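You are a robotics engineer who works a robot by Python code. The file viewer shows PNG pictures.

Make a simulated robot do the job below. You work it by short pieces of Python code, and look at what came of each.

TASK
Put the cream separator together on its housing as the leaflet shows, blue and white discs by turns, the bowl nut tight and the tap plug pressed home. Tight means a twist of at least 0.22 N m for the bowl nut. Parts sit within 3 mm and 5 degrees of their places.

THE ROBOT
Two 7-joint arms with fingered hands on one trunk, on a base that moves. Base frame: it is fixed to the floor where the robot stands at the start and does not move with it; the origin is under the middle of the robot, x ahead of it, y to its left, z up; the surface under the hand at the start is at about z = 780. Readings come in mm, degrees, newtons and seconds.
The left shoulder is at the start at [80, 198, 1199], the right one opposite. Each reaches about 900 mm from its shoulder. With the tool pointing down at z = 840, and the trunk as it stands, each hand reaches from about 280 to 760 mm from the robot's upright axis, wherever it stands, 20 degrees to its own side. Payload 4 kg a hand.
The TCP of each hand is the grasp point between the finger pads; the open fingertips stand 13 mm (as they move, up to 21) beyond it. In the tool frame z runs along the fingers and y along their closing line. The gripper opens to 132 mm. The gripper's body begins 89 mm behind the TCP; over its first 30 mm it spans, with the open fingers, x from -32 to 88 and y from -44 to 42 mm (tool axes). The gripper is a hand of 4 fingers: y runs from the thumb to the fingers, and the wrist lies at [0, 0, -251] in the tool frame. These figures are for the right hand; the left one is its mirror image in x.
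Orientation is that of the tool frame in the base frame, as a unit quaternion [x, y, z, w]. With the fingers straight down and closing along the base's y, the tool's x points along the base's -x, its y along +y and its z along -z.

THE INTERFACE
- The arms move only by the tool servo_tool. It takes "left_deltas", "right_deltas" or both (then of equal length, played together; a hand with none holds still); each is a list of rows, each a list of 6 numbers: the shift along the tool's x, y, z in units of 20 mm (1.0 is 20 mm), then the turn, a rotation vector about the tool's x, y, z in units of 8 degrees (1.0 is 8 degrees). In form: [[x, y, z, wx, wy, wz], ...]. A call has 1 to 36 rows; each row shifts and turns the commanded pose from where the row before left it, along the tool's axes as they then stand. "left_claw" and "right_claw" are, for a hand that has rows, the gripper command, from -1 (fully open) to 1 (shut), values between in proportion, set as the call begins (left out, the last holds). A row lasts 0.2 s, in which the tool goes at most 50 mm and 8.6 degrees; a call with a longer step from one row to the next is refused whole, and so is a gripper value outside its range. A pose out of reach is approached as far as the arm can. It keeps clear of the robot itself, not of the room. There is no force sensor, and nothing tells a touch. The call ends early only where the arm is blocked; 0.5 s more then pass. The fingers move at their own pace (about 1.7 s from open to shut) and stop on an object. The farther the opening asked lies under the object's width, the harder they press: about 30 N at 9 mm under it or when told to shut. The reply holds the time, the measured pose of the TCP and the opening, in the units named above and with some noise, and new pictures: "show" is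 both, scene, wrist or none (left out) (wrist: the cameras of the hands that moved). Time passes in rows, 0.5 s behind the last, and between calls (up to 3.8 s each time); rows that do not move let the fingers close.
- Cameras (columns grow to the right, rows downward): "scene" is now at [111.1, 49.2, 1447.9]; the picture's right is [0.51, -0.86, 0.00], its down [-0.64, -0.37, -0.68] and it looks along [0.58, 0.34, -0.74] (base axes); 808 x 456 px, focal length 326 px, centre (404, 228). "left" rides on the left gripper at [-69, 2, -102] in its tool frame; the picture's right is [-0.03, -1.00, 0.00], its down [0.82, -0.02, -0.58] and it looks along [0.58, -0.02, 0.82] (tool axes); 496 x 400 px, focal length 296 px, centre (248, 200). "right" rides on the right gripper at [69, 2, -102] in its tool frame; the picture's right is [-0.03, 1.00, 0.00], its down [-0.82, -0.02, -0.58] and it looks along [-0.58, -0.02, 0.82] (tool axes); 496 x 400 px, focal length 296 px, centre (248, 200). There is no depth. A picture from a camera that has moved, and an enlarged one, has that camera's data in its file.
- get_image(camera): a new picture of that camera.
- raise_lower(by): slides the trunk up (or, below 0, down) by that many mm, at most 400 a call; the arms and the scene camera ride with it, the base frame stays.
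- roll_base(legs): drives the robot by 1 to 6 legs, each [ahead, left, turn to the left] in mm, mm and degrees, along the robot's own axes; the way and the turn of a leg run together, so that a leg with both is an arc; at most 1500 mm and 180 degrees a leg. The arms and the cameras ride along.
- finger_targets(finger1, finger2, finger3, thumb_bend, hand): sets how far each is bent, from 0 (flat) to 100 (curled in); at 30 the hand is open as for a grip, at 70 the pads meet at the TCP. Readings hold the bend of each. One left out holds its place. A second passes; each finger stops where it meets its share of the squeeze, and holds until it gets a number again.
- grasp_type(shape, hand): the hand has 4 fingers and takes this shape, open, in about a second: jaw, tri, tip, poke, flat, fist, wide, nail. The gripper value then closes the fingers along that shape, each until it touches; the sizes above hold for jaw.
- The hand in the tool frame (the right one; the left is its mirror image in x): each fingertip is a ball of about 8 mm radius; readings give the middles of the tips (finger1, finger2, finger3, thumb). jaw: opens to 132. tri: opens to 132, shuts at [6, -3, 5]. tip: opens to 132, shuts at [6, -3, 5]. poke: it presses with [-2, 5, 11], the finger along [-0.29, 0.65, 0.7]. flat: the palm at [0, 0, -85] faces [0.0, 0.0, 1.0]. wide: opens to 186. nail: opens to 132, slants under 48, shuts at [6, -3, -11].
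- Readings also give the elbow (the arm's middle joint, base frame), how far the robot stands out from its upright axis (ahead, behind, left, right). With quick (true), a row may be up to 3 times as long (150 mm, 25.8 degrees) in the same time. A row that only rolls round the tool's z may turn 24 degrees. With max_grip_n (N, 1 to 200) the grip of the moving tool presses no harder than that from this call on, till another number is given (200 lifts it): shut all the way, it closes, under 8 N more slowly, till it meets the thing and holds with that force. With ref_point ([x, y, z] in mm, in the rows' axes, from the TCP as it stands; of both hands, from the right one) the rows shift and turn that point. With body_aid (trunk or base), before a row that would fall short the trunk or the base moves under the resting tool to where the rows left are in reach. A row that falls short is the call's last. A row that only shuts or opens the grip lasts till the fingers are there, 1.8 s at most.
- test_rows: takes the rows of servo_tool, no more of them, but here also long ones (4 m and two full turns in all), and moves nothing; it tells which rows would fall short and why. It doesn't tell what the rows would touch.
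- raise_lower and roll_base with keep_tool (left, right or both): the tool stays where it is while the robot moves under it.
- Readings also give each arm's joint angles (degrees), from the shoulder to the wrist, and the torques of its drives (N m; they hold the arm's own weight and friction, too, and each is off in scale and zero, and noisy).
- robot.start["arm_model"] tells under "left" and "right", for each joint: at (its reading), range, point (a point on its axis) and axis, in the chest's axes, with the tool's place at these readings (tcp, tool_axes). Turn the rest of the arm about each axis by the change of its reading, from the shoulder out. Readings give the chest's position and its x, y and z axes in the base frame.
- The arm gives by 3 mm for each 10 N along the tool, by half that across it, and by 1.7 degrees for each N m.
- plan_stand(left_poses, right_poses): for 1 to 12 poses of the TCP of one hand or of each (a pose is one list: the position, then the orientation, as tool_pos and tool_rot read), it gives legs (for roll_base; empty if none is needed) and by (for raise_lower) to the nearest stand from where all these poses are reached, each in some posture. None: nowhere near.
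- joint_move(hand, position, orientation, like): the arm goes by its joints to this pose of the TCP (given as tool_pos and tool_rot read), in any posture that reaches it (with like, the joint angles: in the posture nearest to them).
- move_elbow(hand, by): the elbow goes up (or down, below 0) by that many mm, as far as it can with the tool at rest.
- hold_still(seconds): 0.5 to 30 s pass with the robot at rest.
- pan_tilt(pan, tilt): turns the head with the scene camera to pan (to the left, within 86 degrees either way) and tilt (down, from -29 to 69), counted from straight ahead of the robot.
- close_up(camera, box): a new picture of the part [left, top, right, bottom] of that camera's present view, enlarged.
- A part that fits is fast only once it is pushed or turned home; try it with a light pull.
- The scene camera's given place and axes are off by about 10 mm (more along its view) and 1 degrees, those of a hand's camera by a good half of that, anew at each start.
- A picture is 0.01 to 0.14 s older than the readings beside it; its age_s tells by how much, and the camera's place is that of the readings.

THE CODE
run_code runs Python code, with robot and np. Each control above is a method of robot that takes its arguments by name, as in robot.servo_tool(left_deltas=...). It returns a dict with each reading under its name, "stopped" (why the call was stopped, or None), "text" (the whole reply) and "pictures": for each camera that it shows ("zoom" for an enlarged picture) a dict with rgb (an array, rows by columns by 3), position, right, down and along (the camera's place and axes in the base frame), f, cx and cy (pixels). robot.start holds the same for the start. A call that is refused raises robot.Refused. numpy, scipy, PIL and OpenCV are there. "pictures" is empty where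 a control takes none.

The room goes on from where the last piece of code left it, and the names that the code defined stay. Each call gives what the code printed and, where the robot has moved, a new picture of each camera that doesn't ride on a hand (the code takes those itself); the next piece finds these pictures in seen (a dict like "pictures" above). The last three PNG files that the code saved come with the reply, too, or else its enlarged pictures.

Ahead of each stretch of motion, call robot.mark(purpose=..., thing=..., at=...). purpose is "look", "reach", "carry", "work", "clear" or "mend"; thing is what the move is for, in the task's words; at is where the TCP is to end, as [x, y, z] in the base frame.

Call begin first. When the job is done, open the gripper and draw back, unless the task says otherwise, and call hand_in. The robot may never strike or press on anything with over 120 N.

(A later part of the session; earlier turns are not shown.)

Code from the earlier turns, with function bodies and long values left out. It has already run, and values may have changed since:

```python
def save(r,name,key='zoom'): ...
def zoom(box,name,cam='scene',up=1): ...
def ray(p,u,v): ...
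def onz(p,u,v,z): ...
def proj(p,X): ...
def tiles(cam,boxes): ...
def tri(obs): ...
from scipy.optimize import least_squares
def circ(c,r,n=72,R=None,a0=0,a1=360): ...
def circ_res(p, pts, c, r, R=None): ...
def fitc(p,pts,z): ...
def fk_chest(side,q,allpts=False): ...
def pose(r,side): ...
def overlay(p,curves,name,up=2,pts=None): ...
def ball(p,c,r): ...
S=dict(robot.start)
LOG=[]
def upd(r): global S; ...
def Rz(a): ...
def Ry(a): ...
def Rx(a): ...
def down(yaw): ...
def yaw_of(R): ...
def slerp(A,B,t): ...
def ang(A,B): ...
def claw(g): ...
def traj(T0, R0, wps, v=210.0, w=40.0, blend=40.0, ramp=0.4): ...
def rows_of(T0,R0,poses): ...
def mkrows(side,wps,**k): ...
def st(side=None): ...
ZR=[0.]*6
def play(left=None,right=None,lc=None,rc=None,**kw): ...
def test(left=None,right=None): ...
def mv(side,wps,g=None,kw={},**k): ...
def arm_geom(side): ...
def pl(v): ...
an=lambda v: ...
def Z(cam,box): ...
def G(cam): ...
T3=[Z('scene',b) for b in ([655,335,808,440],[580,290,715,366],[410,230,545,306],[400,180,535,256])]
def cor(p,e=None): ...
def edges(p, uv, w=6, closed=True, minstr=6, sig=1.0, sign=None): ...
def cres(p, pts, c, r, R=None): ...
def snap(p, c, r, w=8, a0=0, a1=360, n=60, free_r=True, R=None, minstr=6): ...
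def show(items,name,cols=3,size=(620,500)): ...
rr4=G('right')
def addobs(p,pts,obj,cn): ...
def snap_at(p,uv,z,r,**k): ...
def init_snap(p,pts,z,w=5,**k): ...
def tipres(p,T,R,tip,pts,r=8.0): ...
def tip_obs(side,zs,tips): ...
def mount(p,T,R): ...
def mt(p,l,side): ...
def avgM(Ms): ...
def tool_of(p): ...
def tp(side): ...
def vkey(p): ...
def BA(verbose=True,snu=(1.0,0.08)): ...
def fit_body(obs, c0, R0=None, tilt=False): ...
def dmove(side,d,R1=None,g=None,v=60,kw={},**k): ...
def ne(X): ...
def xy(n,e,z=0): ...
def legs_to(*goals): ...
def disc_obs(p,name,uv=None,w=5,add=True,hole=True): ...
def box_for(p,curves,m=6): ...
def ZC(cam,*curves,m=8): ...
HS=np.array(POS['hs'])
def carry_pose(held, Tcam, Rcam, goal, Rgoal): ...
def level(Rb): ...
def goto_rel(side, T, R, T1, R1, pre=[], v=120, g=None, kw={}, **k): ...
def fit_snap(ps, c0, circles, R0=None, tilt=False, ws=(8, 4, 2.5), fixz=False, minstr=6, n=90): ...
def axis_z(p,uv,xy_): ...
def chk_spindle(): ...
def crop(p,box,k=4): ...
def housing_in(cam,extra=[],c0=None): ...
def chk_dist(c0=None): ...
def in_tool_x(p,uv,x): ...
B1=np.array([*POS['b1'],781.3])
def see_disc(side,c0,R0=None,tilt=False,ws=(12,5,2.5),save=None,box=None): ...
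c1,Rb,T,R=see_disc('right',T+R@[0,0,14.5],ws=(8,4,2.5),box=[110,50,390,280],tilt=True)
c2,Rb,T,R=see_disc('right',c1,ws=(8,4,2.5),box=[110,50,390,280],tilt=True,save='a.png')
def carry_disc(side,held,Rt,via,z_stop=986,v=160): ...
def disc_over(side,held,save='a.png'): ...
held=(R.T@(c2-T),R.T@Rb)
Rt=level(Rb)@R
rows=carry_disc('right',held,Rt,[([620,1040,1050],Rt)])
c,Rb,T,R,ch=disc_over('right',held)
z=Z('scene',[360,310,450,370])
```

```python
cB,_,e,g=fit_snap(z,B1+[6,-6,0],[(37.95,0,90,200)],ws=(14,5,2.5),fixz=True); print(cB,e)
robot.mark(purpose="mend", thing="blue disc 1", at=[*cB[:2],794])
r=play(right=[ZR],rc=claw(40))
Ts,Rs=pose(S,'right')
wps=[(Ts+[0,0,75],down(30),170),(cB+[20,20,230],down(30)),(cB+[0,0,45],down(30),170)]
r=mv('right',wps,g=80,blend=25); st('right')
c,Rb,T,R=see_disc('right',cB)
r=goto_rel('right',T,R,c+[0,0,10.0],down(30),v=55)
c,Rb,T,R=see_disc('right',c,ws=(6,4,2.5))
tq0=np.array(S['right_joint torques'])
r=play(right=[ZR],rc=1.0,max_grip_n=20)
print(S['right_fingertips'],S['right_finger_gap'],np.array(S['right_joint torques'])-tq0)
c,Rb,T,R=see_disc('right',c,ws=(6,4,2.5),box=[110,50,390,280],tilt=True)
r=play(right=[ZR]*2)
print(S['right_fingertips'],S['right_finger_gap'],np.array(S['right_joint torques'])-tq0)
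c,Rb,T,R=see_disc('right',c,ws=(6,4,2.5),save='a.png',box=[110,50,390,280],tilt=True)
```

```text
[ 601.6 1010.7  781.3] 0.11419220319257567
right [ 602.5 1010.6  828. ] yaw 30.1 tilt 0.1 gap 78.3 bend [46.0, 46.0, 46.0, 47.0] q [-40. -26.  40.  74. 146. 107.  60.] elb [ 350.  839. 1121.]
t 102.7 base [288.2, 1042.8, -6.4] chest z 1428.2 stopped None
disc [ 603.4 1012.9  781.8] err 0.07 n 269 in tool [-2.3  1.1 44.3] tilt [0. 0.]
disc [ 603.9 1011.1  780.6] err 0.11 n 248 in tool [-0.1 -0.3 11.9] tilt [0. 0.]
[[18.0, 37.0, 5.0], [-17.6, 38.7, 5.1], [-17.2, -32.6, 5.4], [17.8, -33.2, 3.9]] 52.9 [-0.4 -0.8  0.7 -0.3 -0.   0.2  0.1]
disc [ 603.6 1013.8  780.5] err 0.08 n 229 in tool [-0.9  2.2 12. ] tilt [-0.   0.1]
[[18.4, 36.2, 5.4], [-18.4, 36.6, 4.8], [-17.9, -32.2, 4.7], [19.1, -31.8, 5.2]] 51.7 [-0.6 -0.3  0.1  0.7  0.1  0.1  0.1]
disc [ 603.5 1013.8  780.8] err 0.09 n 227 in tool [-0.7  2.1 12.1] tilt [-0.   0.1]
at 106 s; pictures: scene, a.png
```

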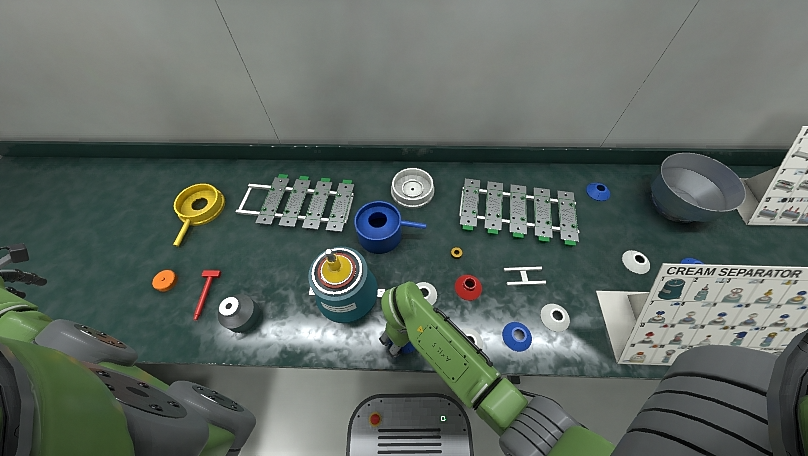

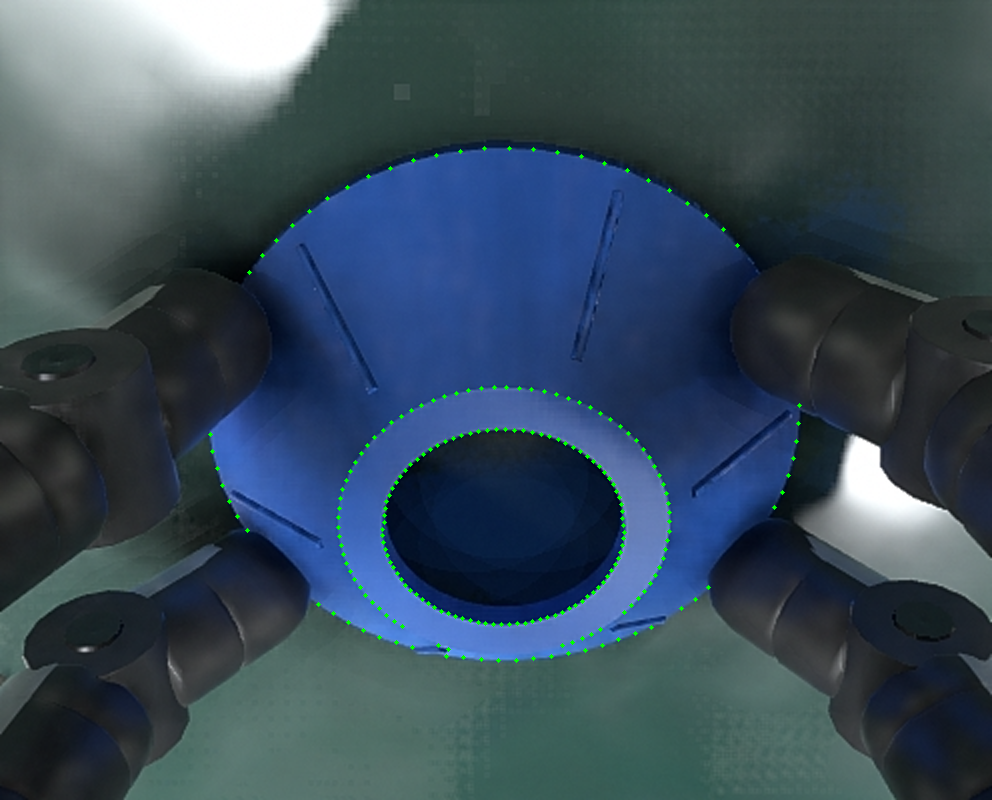

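```python
robot.mark(purpose="carry", thing="blue disc 1 onto distributor", at=[748,1164,1000])
r=dmove('right',[0,0,25],v=50)
print(S['right_fingertips'],S['right_finger_gap'])
T,R=tp('right')
c,Rb,T,R=see_disc('right',T+R@[-0.7,2,12.5],ws=(12,5,2.5),save='a.png',box=[110,50,390,280],tilt=True)
```

```text
[[18.6, 21.3, 4.9], [-17.7, 20.8, 4.8], [-18.2, -17.0, 5.1], [18.3, -19.6, 5.4]] 24.2
disc [ 600.9 1011.1  805.4] err 0.56 n 36 in tool [ 4.4  1.5 12.3] tilt [-1.3  1.9]
at 108 s; pictures: scene, a.png
```

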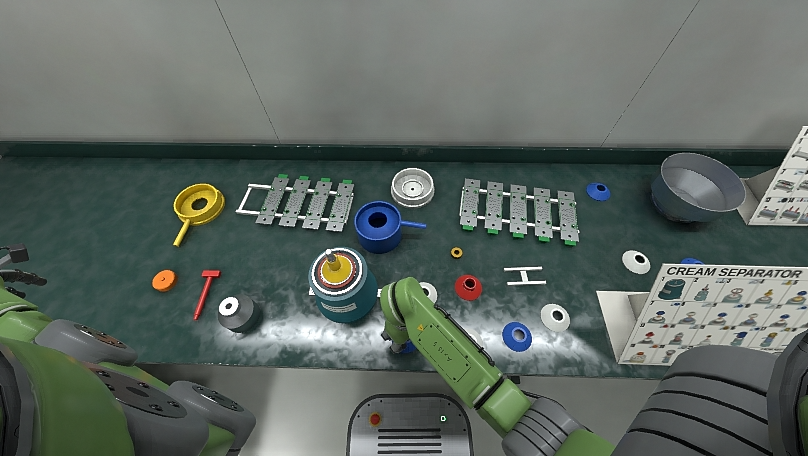

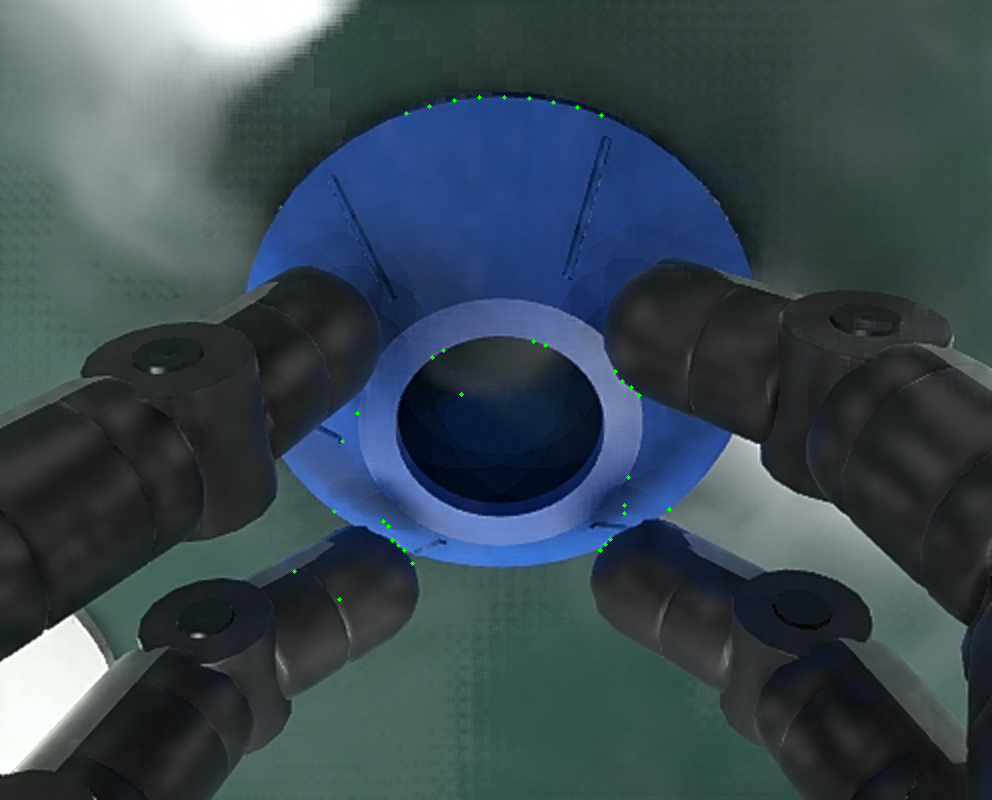

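```python
robot.mark(purpose="mend", thing="blue disc 1", at=[603,1013,780])
r=upd(robot.grasp_type(shape='nail',hand='right')); print(S['right_fingertips'],S['right_bend'],S['right_finger_gap'])
r=play(right=[ZR],rc=claw(66),max_grip_n=6); print(S['right_fingertips'],S['right_bend'],S['right_finger_gap'])
p=G('right'); zs_=Z('scene',[360,305,440,365])
show([(p,[],[]),(zs_,[],[])],'a.png',size=(992,800))
```

```text
[[18.1, 72.3, 5.9], [-18.1, 71.0, 5.9], [-18.9, -71.8, 6.8], [19.2, -72.8, 5.8]] [31.0, 32.0, 31.0, 33.0] 121.0
[[18.2, 36.6, 1.3], [-18.1, 36.9, 0.4], [-17.7, -38.1, 1.5], [17.5, -39.1, 1.4]] [53.0, 53.0, 53.0, 46.0] 66.7
at 111 s; pictures: scene, a.png
```

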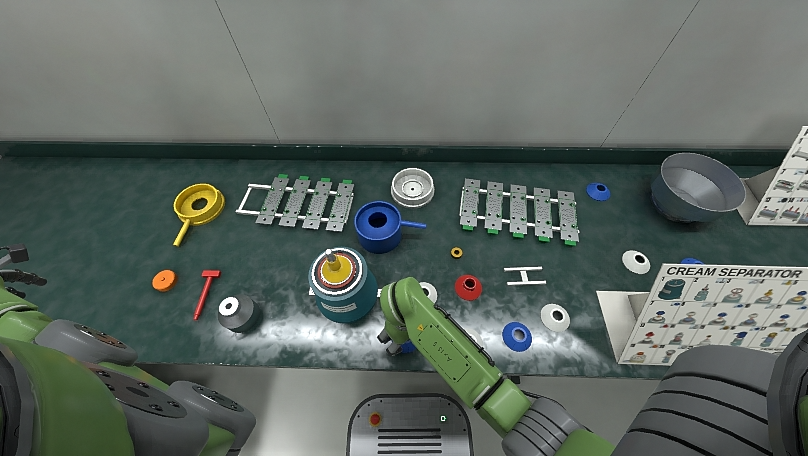

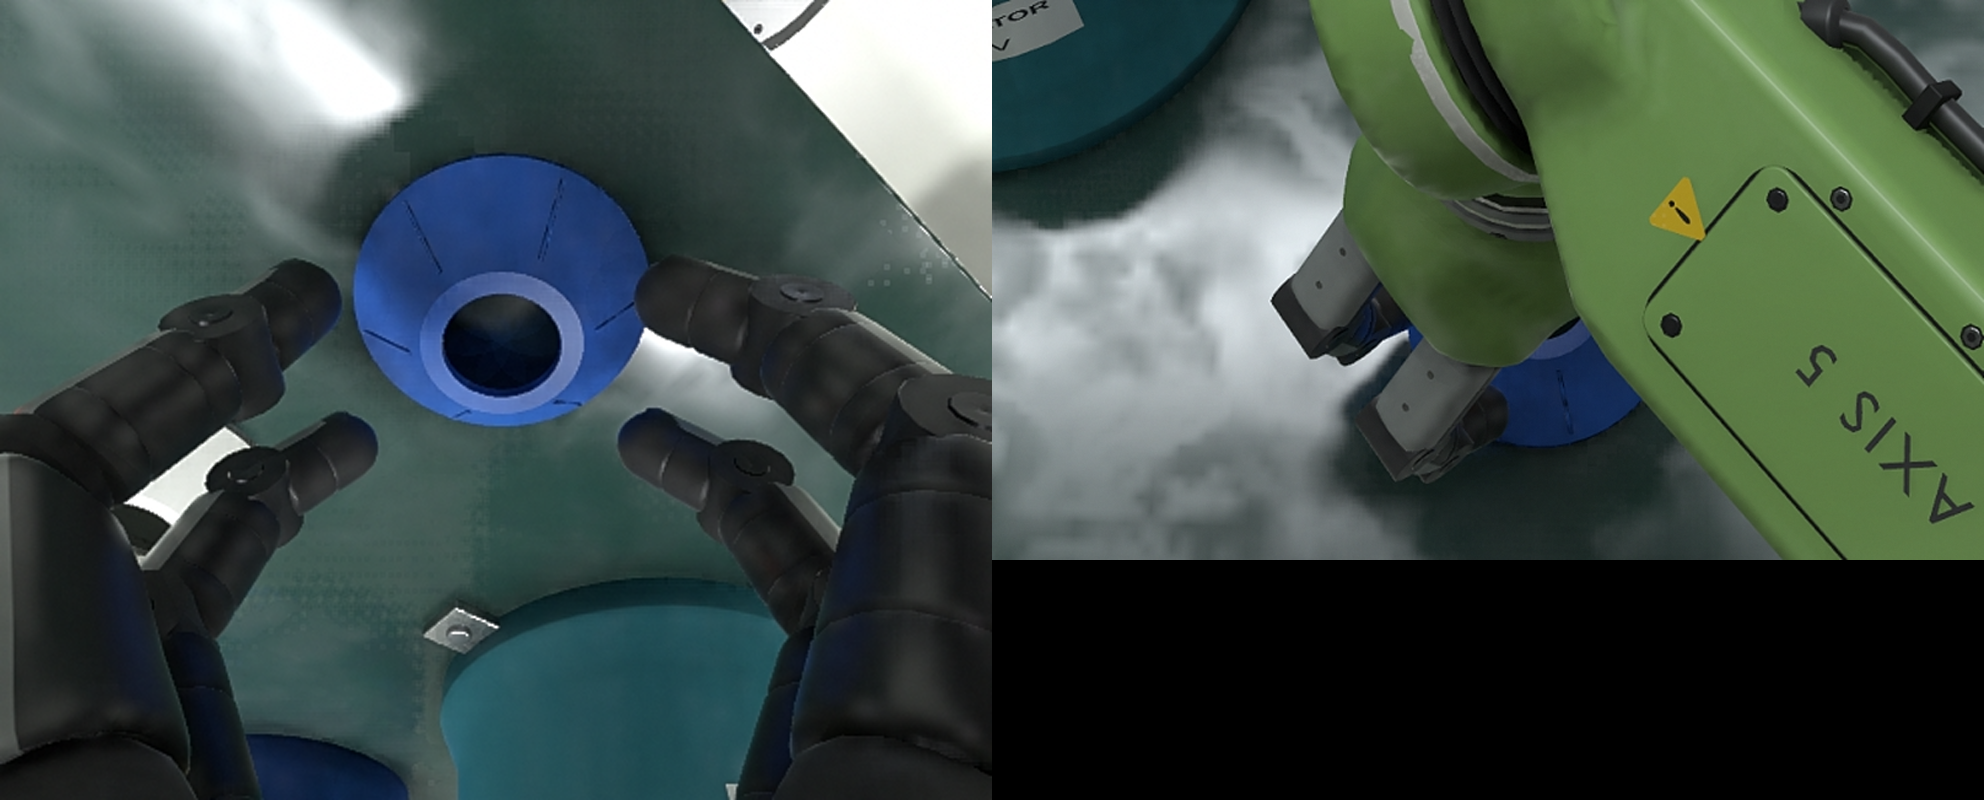

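```python
pn=p
za=Z('right',[60,110,200,260]); zb=Z('right',[296,110,436,260])
T,R=tool_of(za)
ims=[]
for z in (za,zb):
    z2=dict(z); z2['rgb']=np.clip((z['rgb']/255.)**0.55*255,0,255).astype(np.uint8)
    ims.append((z2,[],[ball(cor(z),T+R@np.array(f),8) for f in S['right_fingertips']]))
show(ims,'a.png',size=(992,800))
for x in (27,28):
    print(x,'nail',in_tool_x(pn,(400,146),x),in_tool_x(pn,(105,159),x),in_tool_x(pn,(375.5,231.5),x-36),in_tool_x(pn,(123,236),x-36))
    print(x,'jaw',in_tool_x(rr4,((1771-992)/2,288/2),x),in_tool_x(rr4,((1218-992)/2,311/2),x),in_tool_x(rr4,((1731-992)/2,457/2),x-36),in_tool_x(rr4,((1243-992)/2,465/2),x-36))
```

```text
27 nail [ 27.   49.8 -15.2] [ 27.  -43.7 -19.5] [ -9.   49.8 -15.7] [ -9.  -49.3 -15.8]
27 jaw [ 27.   47.1 -13.5] [ 27.  -42.  -17.2] [ -9.   48.1 -13.9] [ -9.  -49.  -13.7]
28 nail [ 28.   48.7 -17.2] [ 28.  -42.6 -21.5] [ -8.   49.2 -16.8] [ -8.  -48.6 -16.9]
28 jaw [ 28.   46.  -15.6] [ 28.  -41.  -19.2] [ -8.   47.5 -15. ] [ -8.  -48.3 -14.8]
at 111 s; pictures: a.png
```

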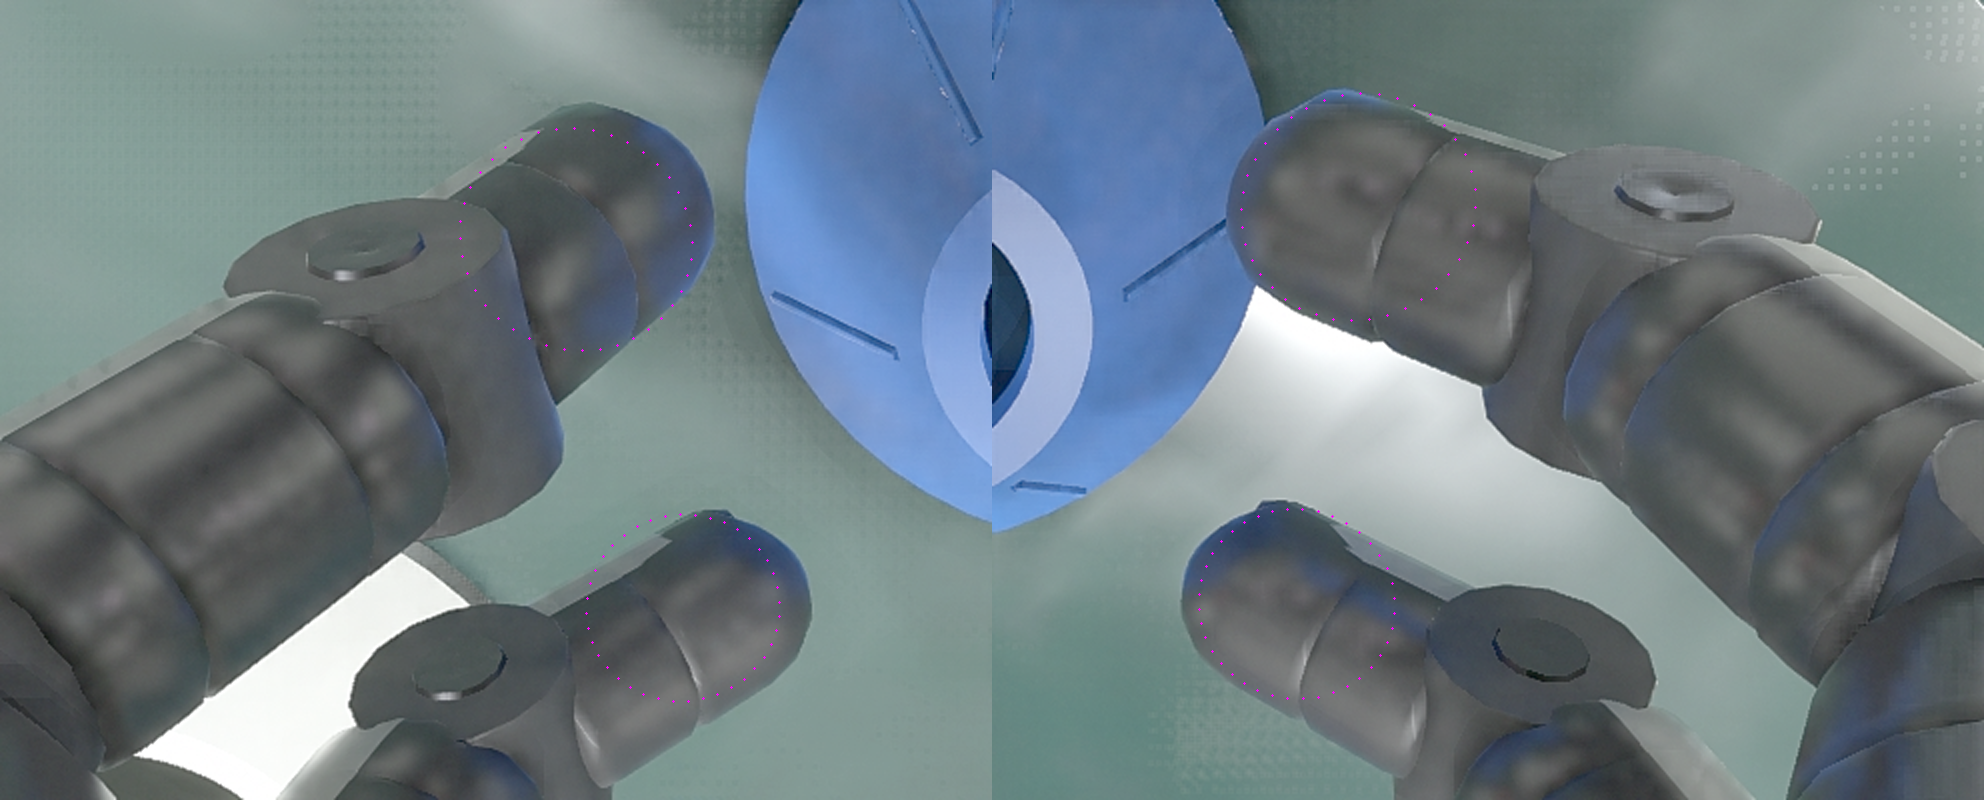

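```python
def bright(z,gm=0.5):
    z2=dict(z); z2['rgb']=np.clip((z['rgb']/255.)**gm*255,0,255).astype(np.uint8); return z2
za=Z('right',[130,180,212,246]); zb=Z('right',[290,180,372,246]); zc=Z('right',[300,105,382,171])
Tq,Rq=pose(LOG[1],'right')
grid=[np.array([Tq+Rq@[18,y,z] for y in np.arange(60,90,5)]) for z in np.arange(-5,21,5)]
zf2=bright(crop(T3[0],[555,235,680,360],7),0.7)
show([(bright(za),[],[]),(bright(zb),[],[]),(bright(zc),[],[]),(zf2,[],[ball(cor(zf2),Tq+Rq@[18,74,5],8),ball(cor(zf2),Tq+Rq@[-18,74,5],8)])],'a.png',cols=2,size=(900,800))
```

```text
at 111 s; pictures: a.png
```

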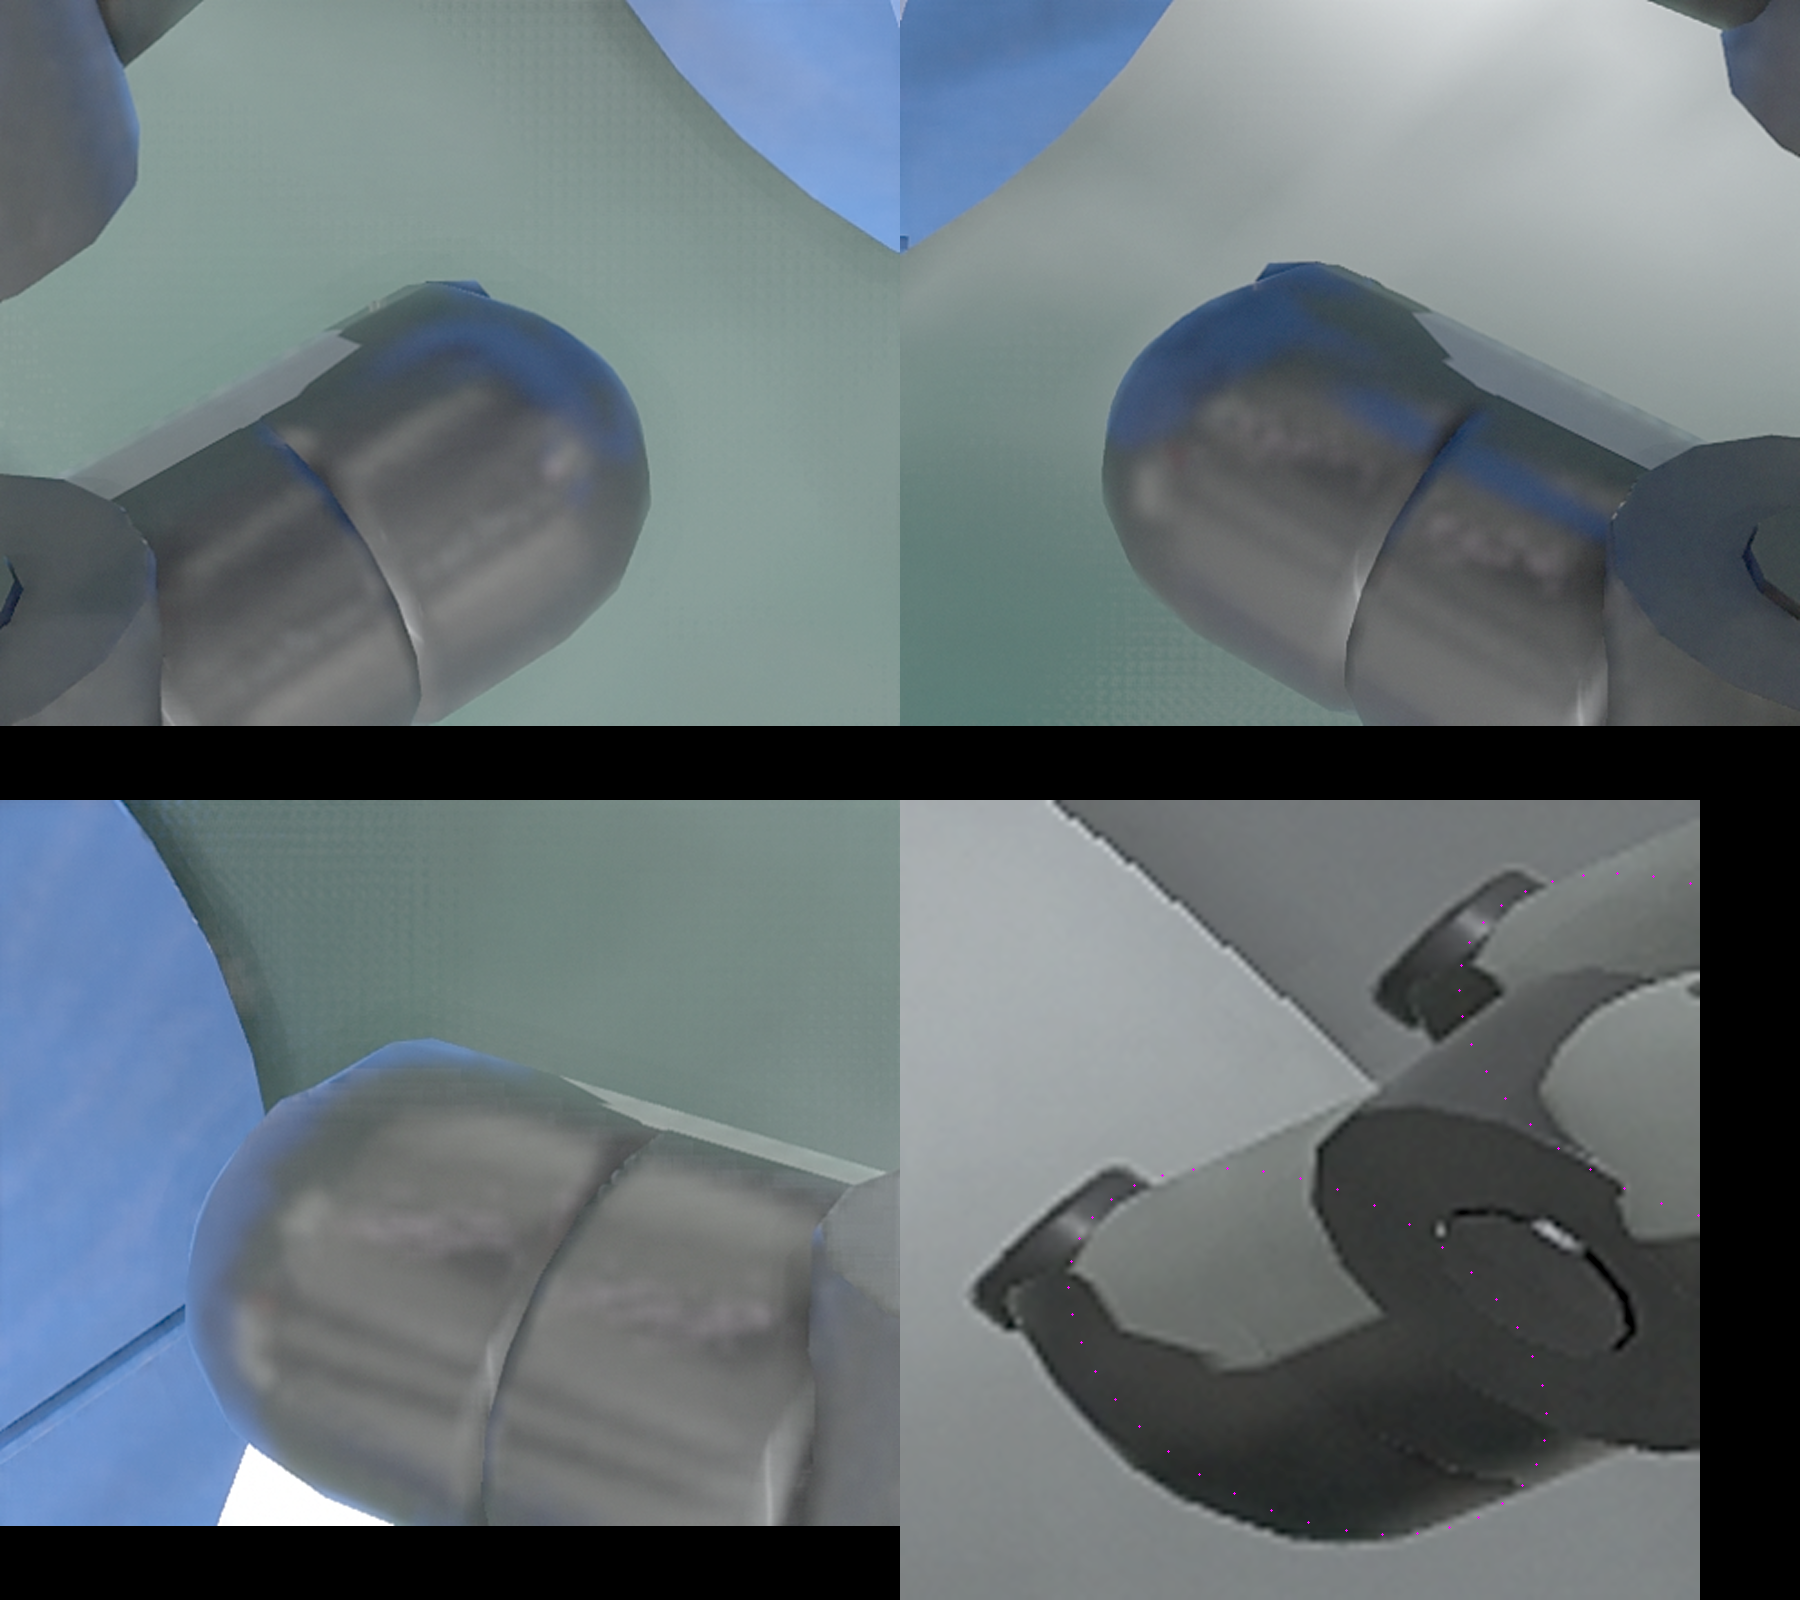

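```python
k=496/900
for w in (4,5,6):
    print(w,in_tool_x(za,(481*k,283*k),-18+w),in_tool_x(zb,((1268-900)*k,265*k),-18+w))
def ballfit(z,pts,x):
    T,R=tool_of(z); q=cor(z); pts=np.array(pts,float)
    s=least_squares(lambda v:tipres(q,T,R,[x,v[0],v[1]],pts),[np.sign(pts[0,0]-248)*36,2]); return s.x,s.fun.round(1)
print(ballfit(za,np.array([(650,490),(635,405),(580,338),(520,305),(618,588),(565,640)])*k,-18))
print(ballfit(zb,(np.array([(1102,475),(1115,390),(1170,325),(1225,292),(1130,570),(1200,640)])-[900,0])*k,-18))
```

```text
4 [-14.  -35.4  10.4] [-14.   35.4   9.4]
5 [-13.  -34.9   9.1] [-13.   35.    8.1]
6 [-12.  -34.5   7.7] [-12.   34.6   6.8]
(array([-23. ,   3.4]), array([-3.4, -2.6,  0.8,  3.6, -0.1,  2.9]))
(array([23. ,  2.1]), array([-3.5, -2.4,  1. ,  3.6, -0.7,  3.3]))
at 111 s; pictures: none, as the robot has not moved
```

```python
r=play(right=[ZR,ZR],rc=claw(46)); print(S['right_fingertips'],S['right_bend'],S['right_finger_gap'])
pn2=G('right'); za=Z('right',[60,110,250,260]); zb=Z('right',[246,110,436,260]); T,R=tool_of(za)
show([(bright(z),[],[ball(cor(z),T+R@np.array(f),8) for f in S['right_fingertips']]) for z in (za,zb)],'a.png',size=(992,800))
```

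```text
[[18.1, 30.6, -11.2], [-17.8, 30.7, -11.2], [-18.7, -31.7, -11.4], [17.5, -30.4, -10.3]] [60.0, 60.0, 60.0, 44.0] 47.0
at 112 s; pictures: scene, a.png
```

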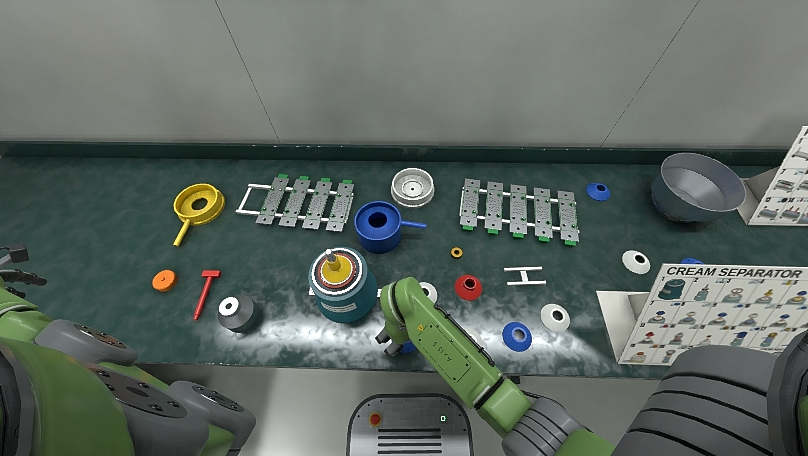

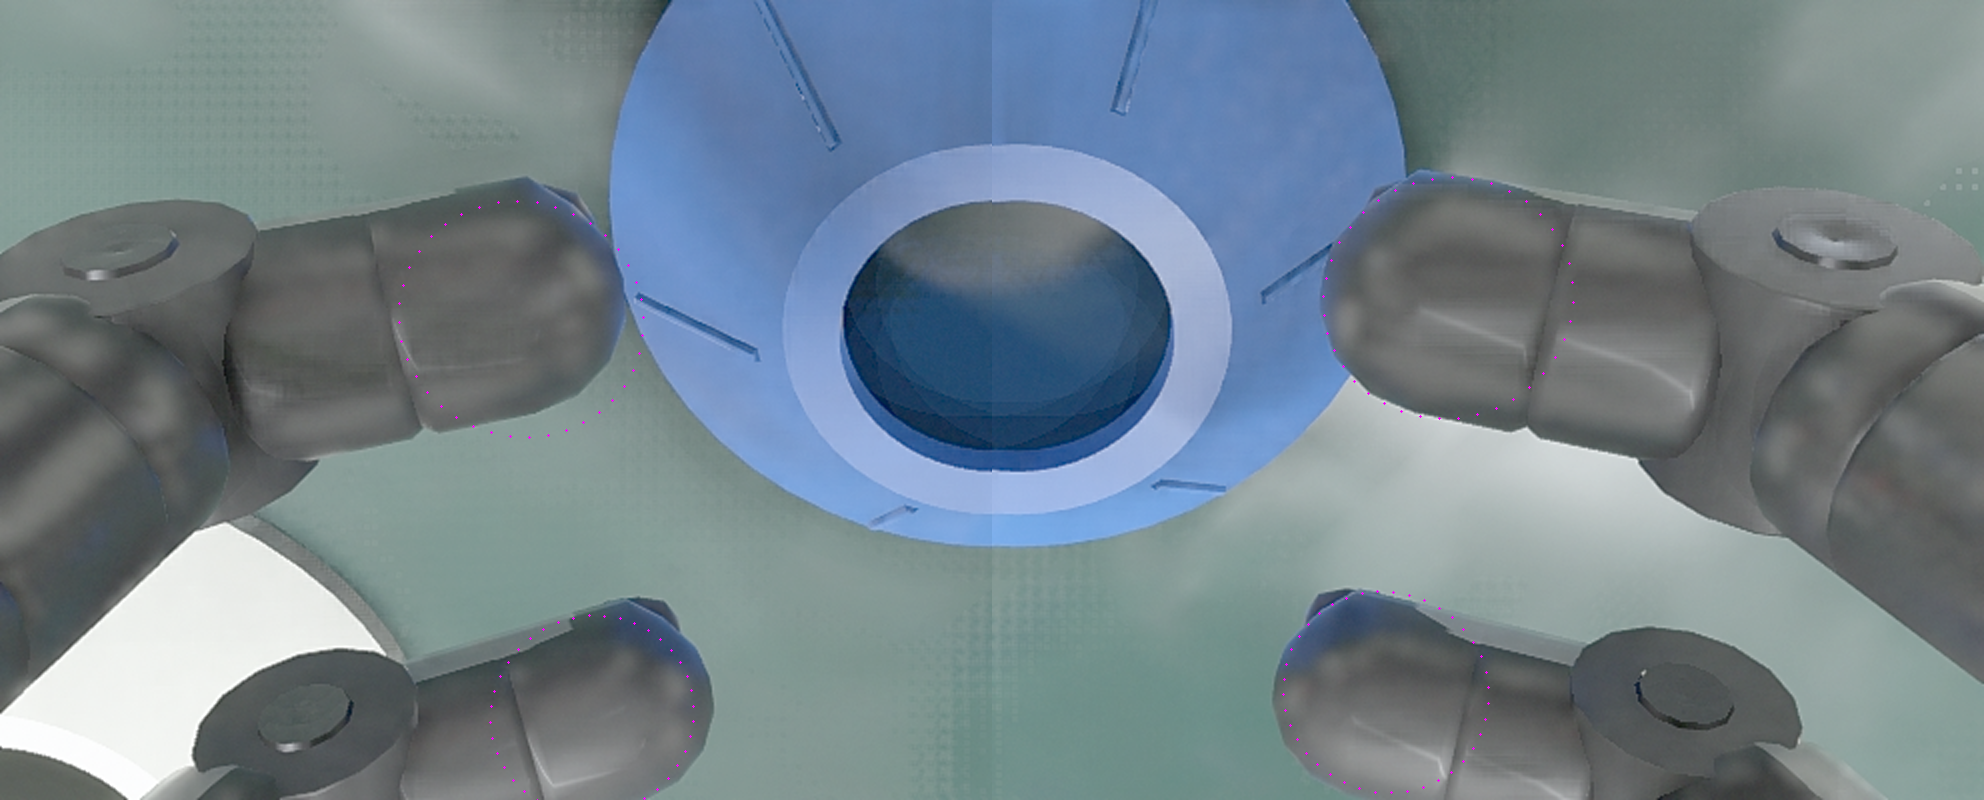

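```python
zq=Z('right',[140,0,356,260]); zq2=Z('right',[110,50,390,280])
print('closed',in_tool_x(zq,(335/2,697/2),-8.7),in_tool_x(zq,(670/2,690/2),-8.7))
print('y17',in_tool_x(pn2,(420/1.25,177/1.25),27.2),in_tool_x(pn2,(197/1.25,189/1.25),27.2),'y7',in_tool_x(pn2,(381/1.25,277/1.25),-8.7),in_tool_x(pn2,(236/1.25,280/1.25),-8.7))
print('y20',in_tool_x(zq2,(867/2,319/2),27.2),in_tool_x(zq2,(168/2,355/2),27.2),in_tool_x(zq2,(803/2,608/2),-8.7),in_tool_x(zq2,(205/2,619/2),-8.7))
print('y48',in_tool_x(pn2,(850/2,292/2),27.2),in_tool_x(pn2,(163/2,315/2),27.2),in_tool_x(pn2,(786/2,463/2),-8.7),in_tool_x(pn2,(205/2,474/2),-8.7))
print('nail47',in_tool_x(zb,((1835-992)/2,240/2),27.2),in_tool_x(za,(120/2,251/2),27.2),in_tool_x(zb,((1686-992)/2,694/2),-8.7),in_tool_x(za,(305/2,715/2),-8.7))
for w in (4,5): print('nailtip',in_tool_x(zb,((1322-992)/2,595/2),-18+w),in_tool_x(za,(665/2,601/2),-18+w),in_tool_x(za,(576/2,193/2),18+w),in_tool_x(zb,((1377-992)/2,188/2),18+w))
```

```text
closed [ -8.7 -21.  -11.2] [ -8.7  23.  -11. ]
y17 [ 27.2  30.3 -11.2] [ 27.2 -28.1 -15.3] y7 [-8.7 23.3 -9.3] [ -8.7 -24.1  -9.5]
y20 [ 27.2  37.  -11.7] [ 27.2 -28.6 -15.9] [ -8.7  36.4 -11.7] [ -8.7 -32.9 -11.7]
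y48 [ 27.2  57.2 -16. ] [ 27.2 -51.5 -18.5] [ -8.7  56.3 -16.2] [ -8.7 -57.1 -16.5]
nail47 [ 27.2  49.4 -21.3] [ 27.2 -51.4 -17.8] [ -8.7  49.1 -21.5] [ -8.7 -49.  -21.3]
nailtip [-14.   26.6  -3.6] [-14.  -26.6  -2.9] [ 22.  -28.3   0.1] [22.  27.3 -2.1]
nailtip [-13.   26.3  -4.8] [-13.  -26.3  -4. ] [ 23.  -27.6  -2.1] [23.  26.8 -4.2]
at 112 s; pictures: 284_zoom.png, 285_zoom.png
```

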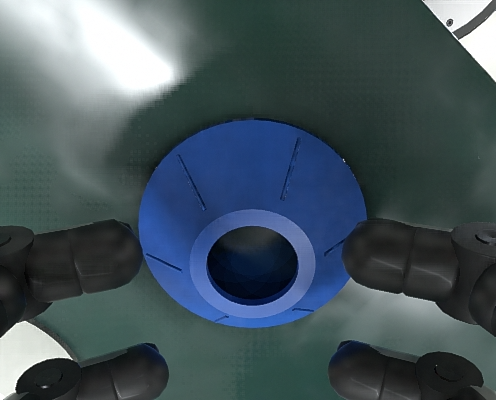

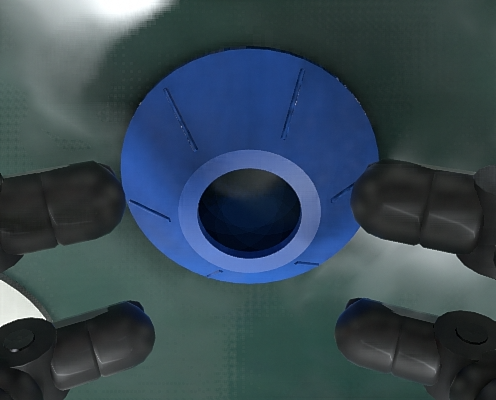

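```python
r=play(right=[ZR,ZR],rc=claw(56)); print(S['right_fingertips'],S['right_bend'],S['right_finger_gap'])
r=upd(robot.finger_targets(finger3=44,thumb_bend=44,hand='right')); print(S['right_fingertips'],S['right_bend'],S['right_finger_gap'],S['right_shape'])
pn3=G('right'); za=Z('right',[20,110,210,260]); zb=Z('right',[280,110,470,260]); T,R=tool_of(za)
show([(bright(z),[],[ball(cor(z),T+R@np.array(f),8) for f in S['right_fingertips']]) for z in (za,zb)],'a.png',size=(992,800))
```

```text
[[17.5, 36.4, -5.6], [-17.8, 36.6, -6.3], [-17.8, -35.3, -6.1], [18.7, -35.3, -5.8]] [55.0, 55.0, 55.0, 40.0] 55.4
[[17.5, 36.4, -5.6], [-17.8, 36.6, -6.3], [-18.2, -33.4, -3.4], [19.1, -41.3, 1.2]] [55.0, 55.0, 57.0, 44.0] 61.9 fingers
at 114 s; pictures: scene, a.png
```

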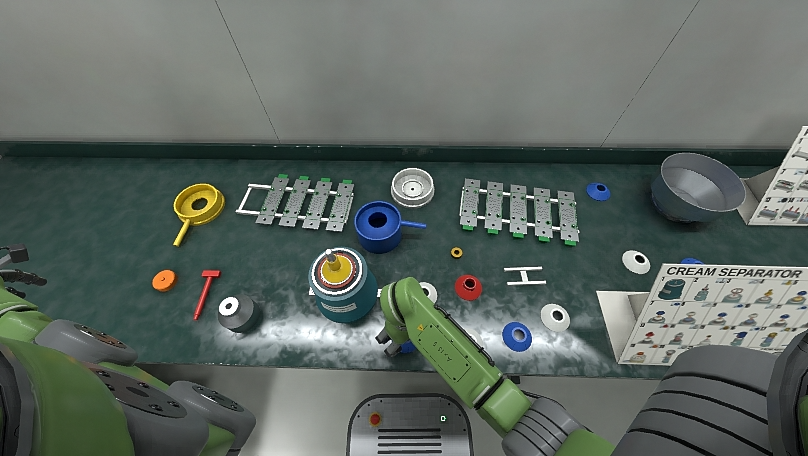

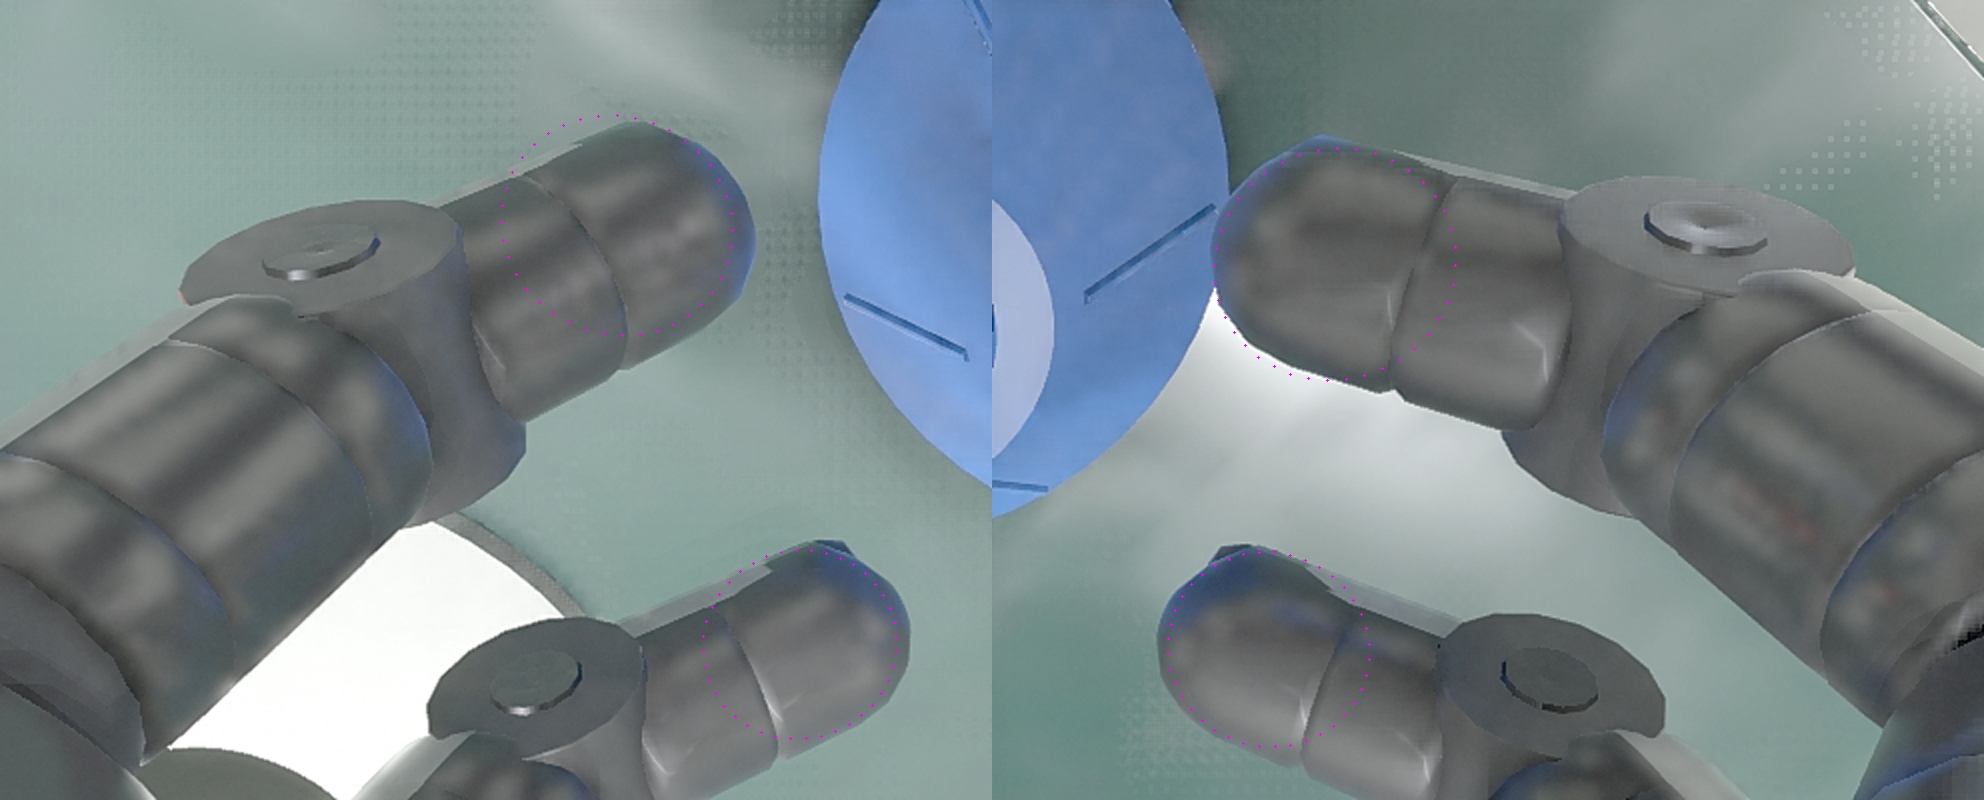

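```python
r=play(right=[ZR]*4,rc=claw(68),max_grip_n=12); print(S['right_fingertips'],S['right_bend'],S['right_finger_gap'],S['right_shape'])
c,Rb,T,R=see_disc('right',[603.5,1013.8,780.8],ws=(10,5,2.5))
pn3=G('right'); za=Z('right',[20,110,210,260]); zb=Z('right',[280,110,470,260]); T,R=tool_of(za)
show([(bright(z),[],[ball(cor(z),T+R@np.array(f),8) for f in S['right_fingertips']]) for z in (za,zb)],'a.png',size=(992,800))
```

```text
[[18.2, 42.2, 2.2], [-17.5, 41.3, 2.2], [-18.0, -42.8, 2.8], [18.9, -41.5, 2.8]] [50.0, 50.0, 50.0, 45.0] 67.5 nail
disc [ 605.4 1013.8  782.2] err 0.09 n 269 in tool [-1.   1.7 35.3] tilt [0. 0.]
at 116 s; pictures: scene, a.png
```

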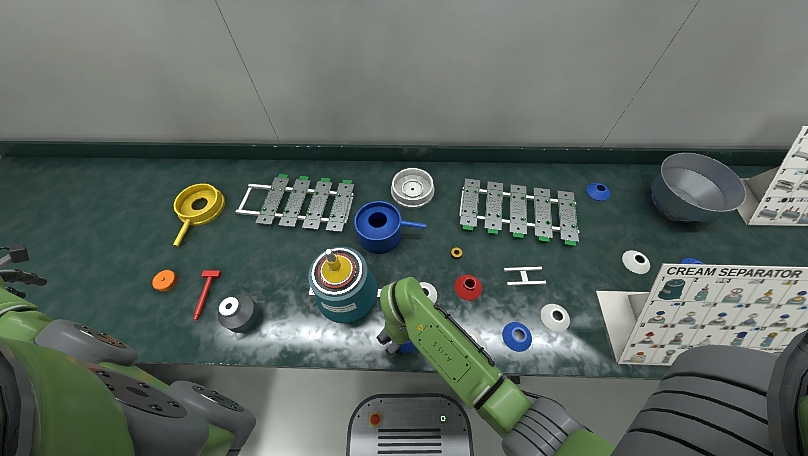

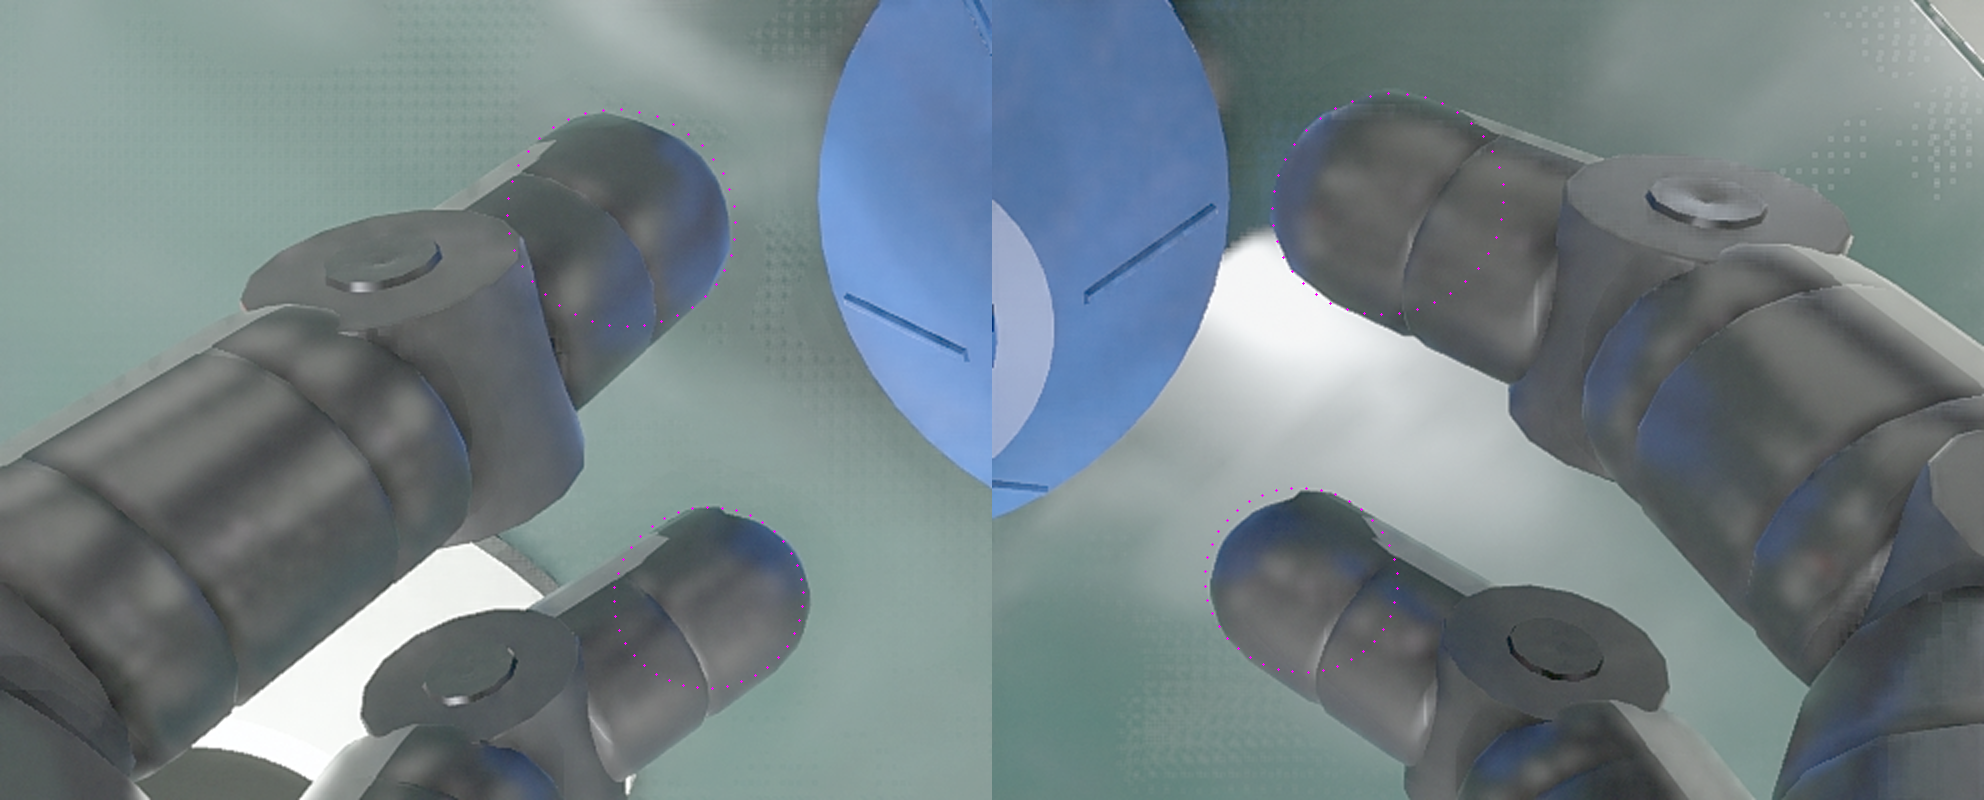

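```python
tq0=np.array(S['right_joint torques'])
r=goto_rel('right',T,R,c+[0,0,9.3-3.0],down(30),v=50)
print(S['right_fingertips'],np.array(S['right_joint torques'])-tq0)
c,Rb,T,R=see_disc('right',c,ws=(6,4,2.5))
r=play(right=[[0,0,0.075,0,0,0]]*3+[ZR],rc=claw(55),max_grip_n=30)
print(S['right_fingertips'],S['right_finger_gap'],np.array(S['right_joint torques'])-tq0)
c,Rb,T,R=see_disc('right',c,ws=(8,4,2.5),save='a.png',box=[90,50,410,310],tilt=True)
```

```text
[[18.2, 42.2, 2.2], [-17.5, 41.3, 2.2], [-17.7, -42.2, 2.0], [18.9, -41.5, 2.8]] [ 0.2  0.2 -2.4 -2.3  0.1 -0.3  0.1]
disc [ 603.5 1014.6  782.8] err 0.11 n 244 in tool [0.4 0.  8.8] tilt [0. 0.]
[[17.2, 35.0, -4.6], [-18.7, 36.0, -3.3], [-18.2, -35.8, -3.0], [19.5, -35.4, -2.9]] 58.4 [-0.1 -0.1 -2.7 -2.5  0.2 -0.1  0.1]
disc [ 605.4 1013.3  779.9] err 0.09 n 233 in tool [ 0.1 -0.7  4. ] tilt [-0. -0.]
at 118 s; pictures: scene, a.png
```

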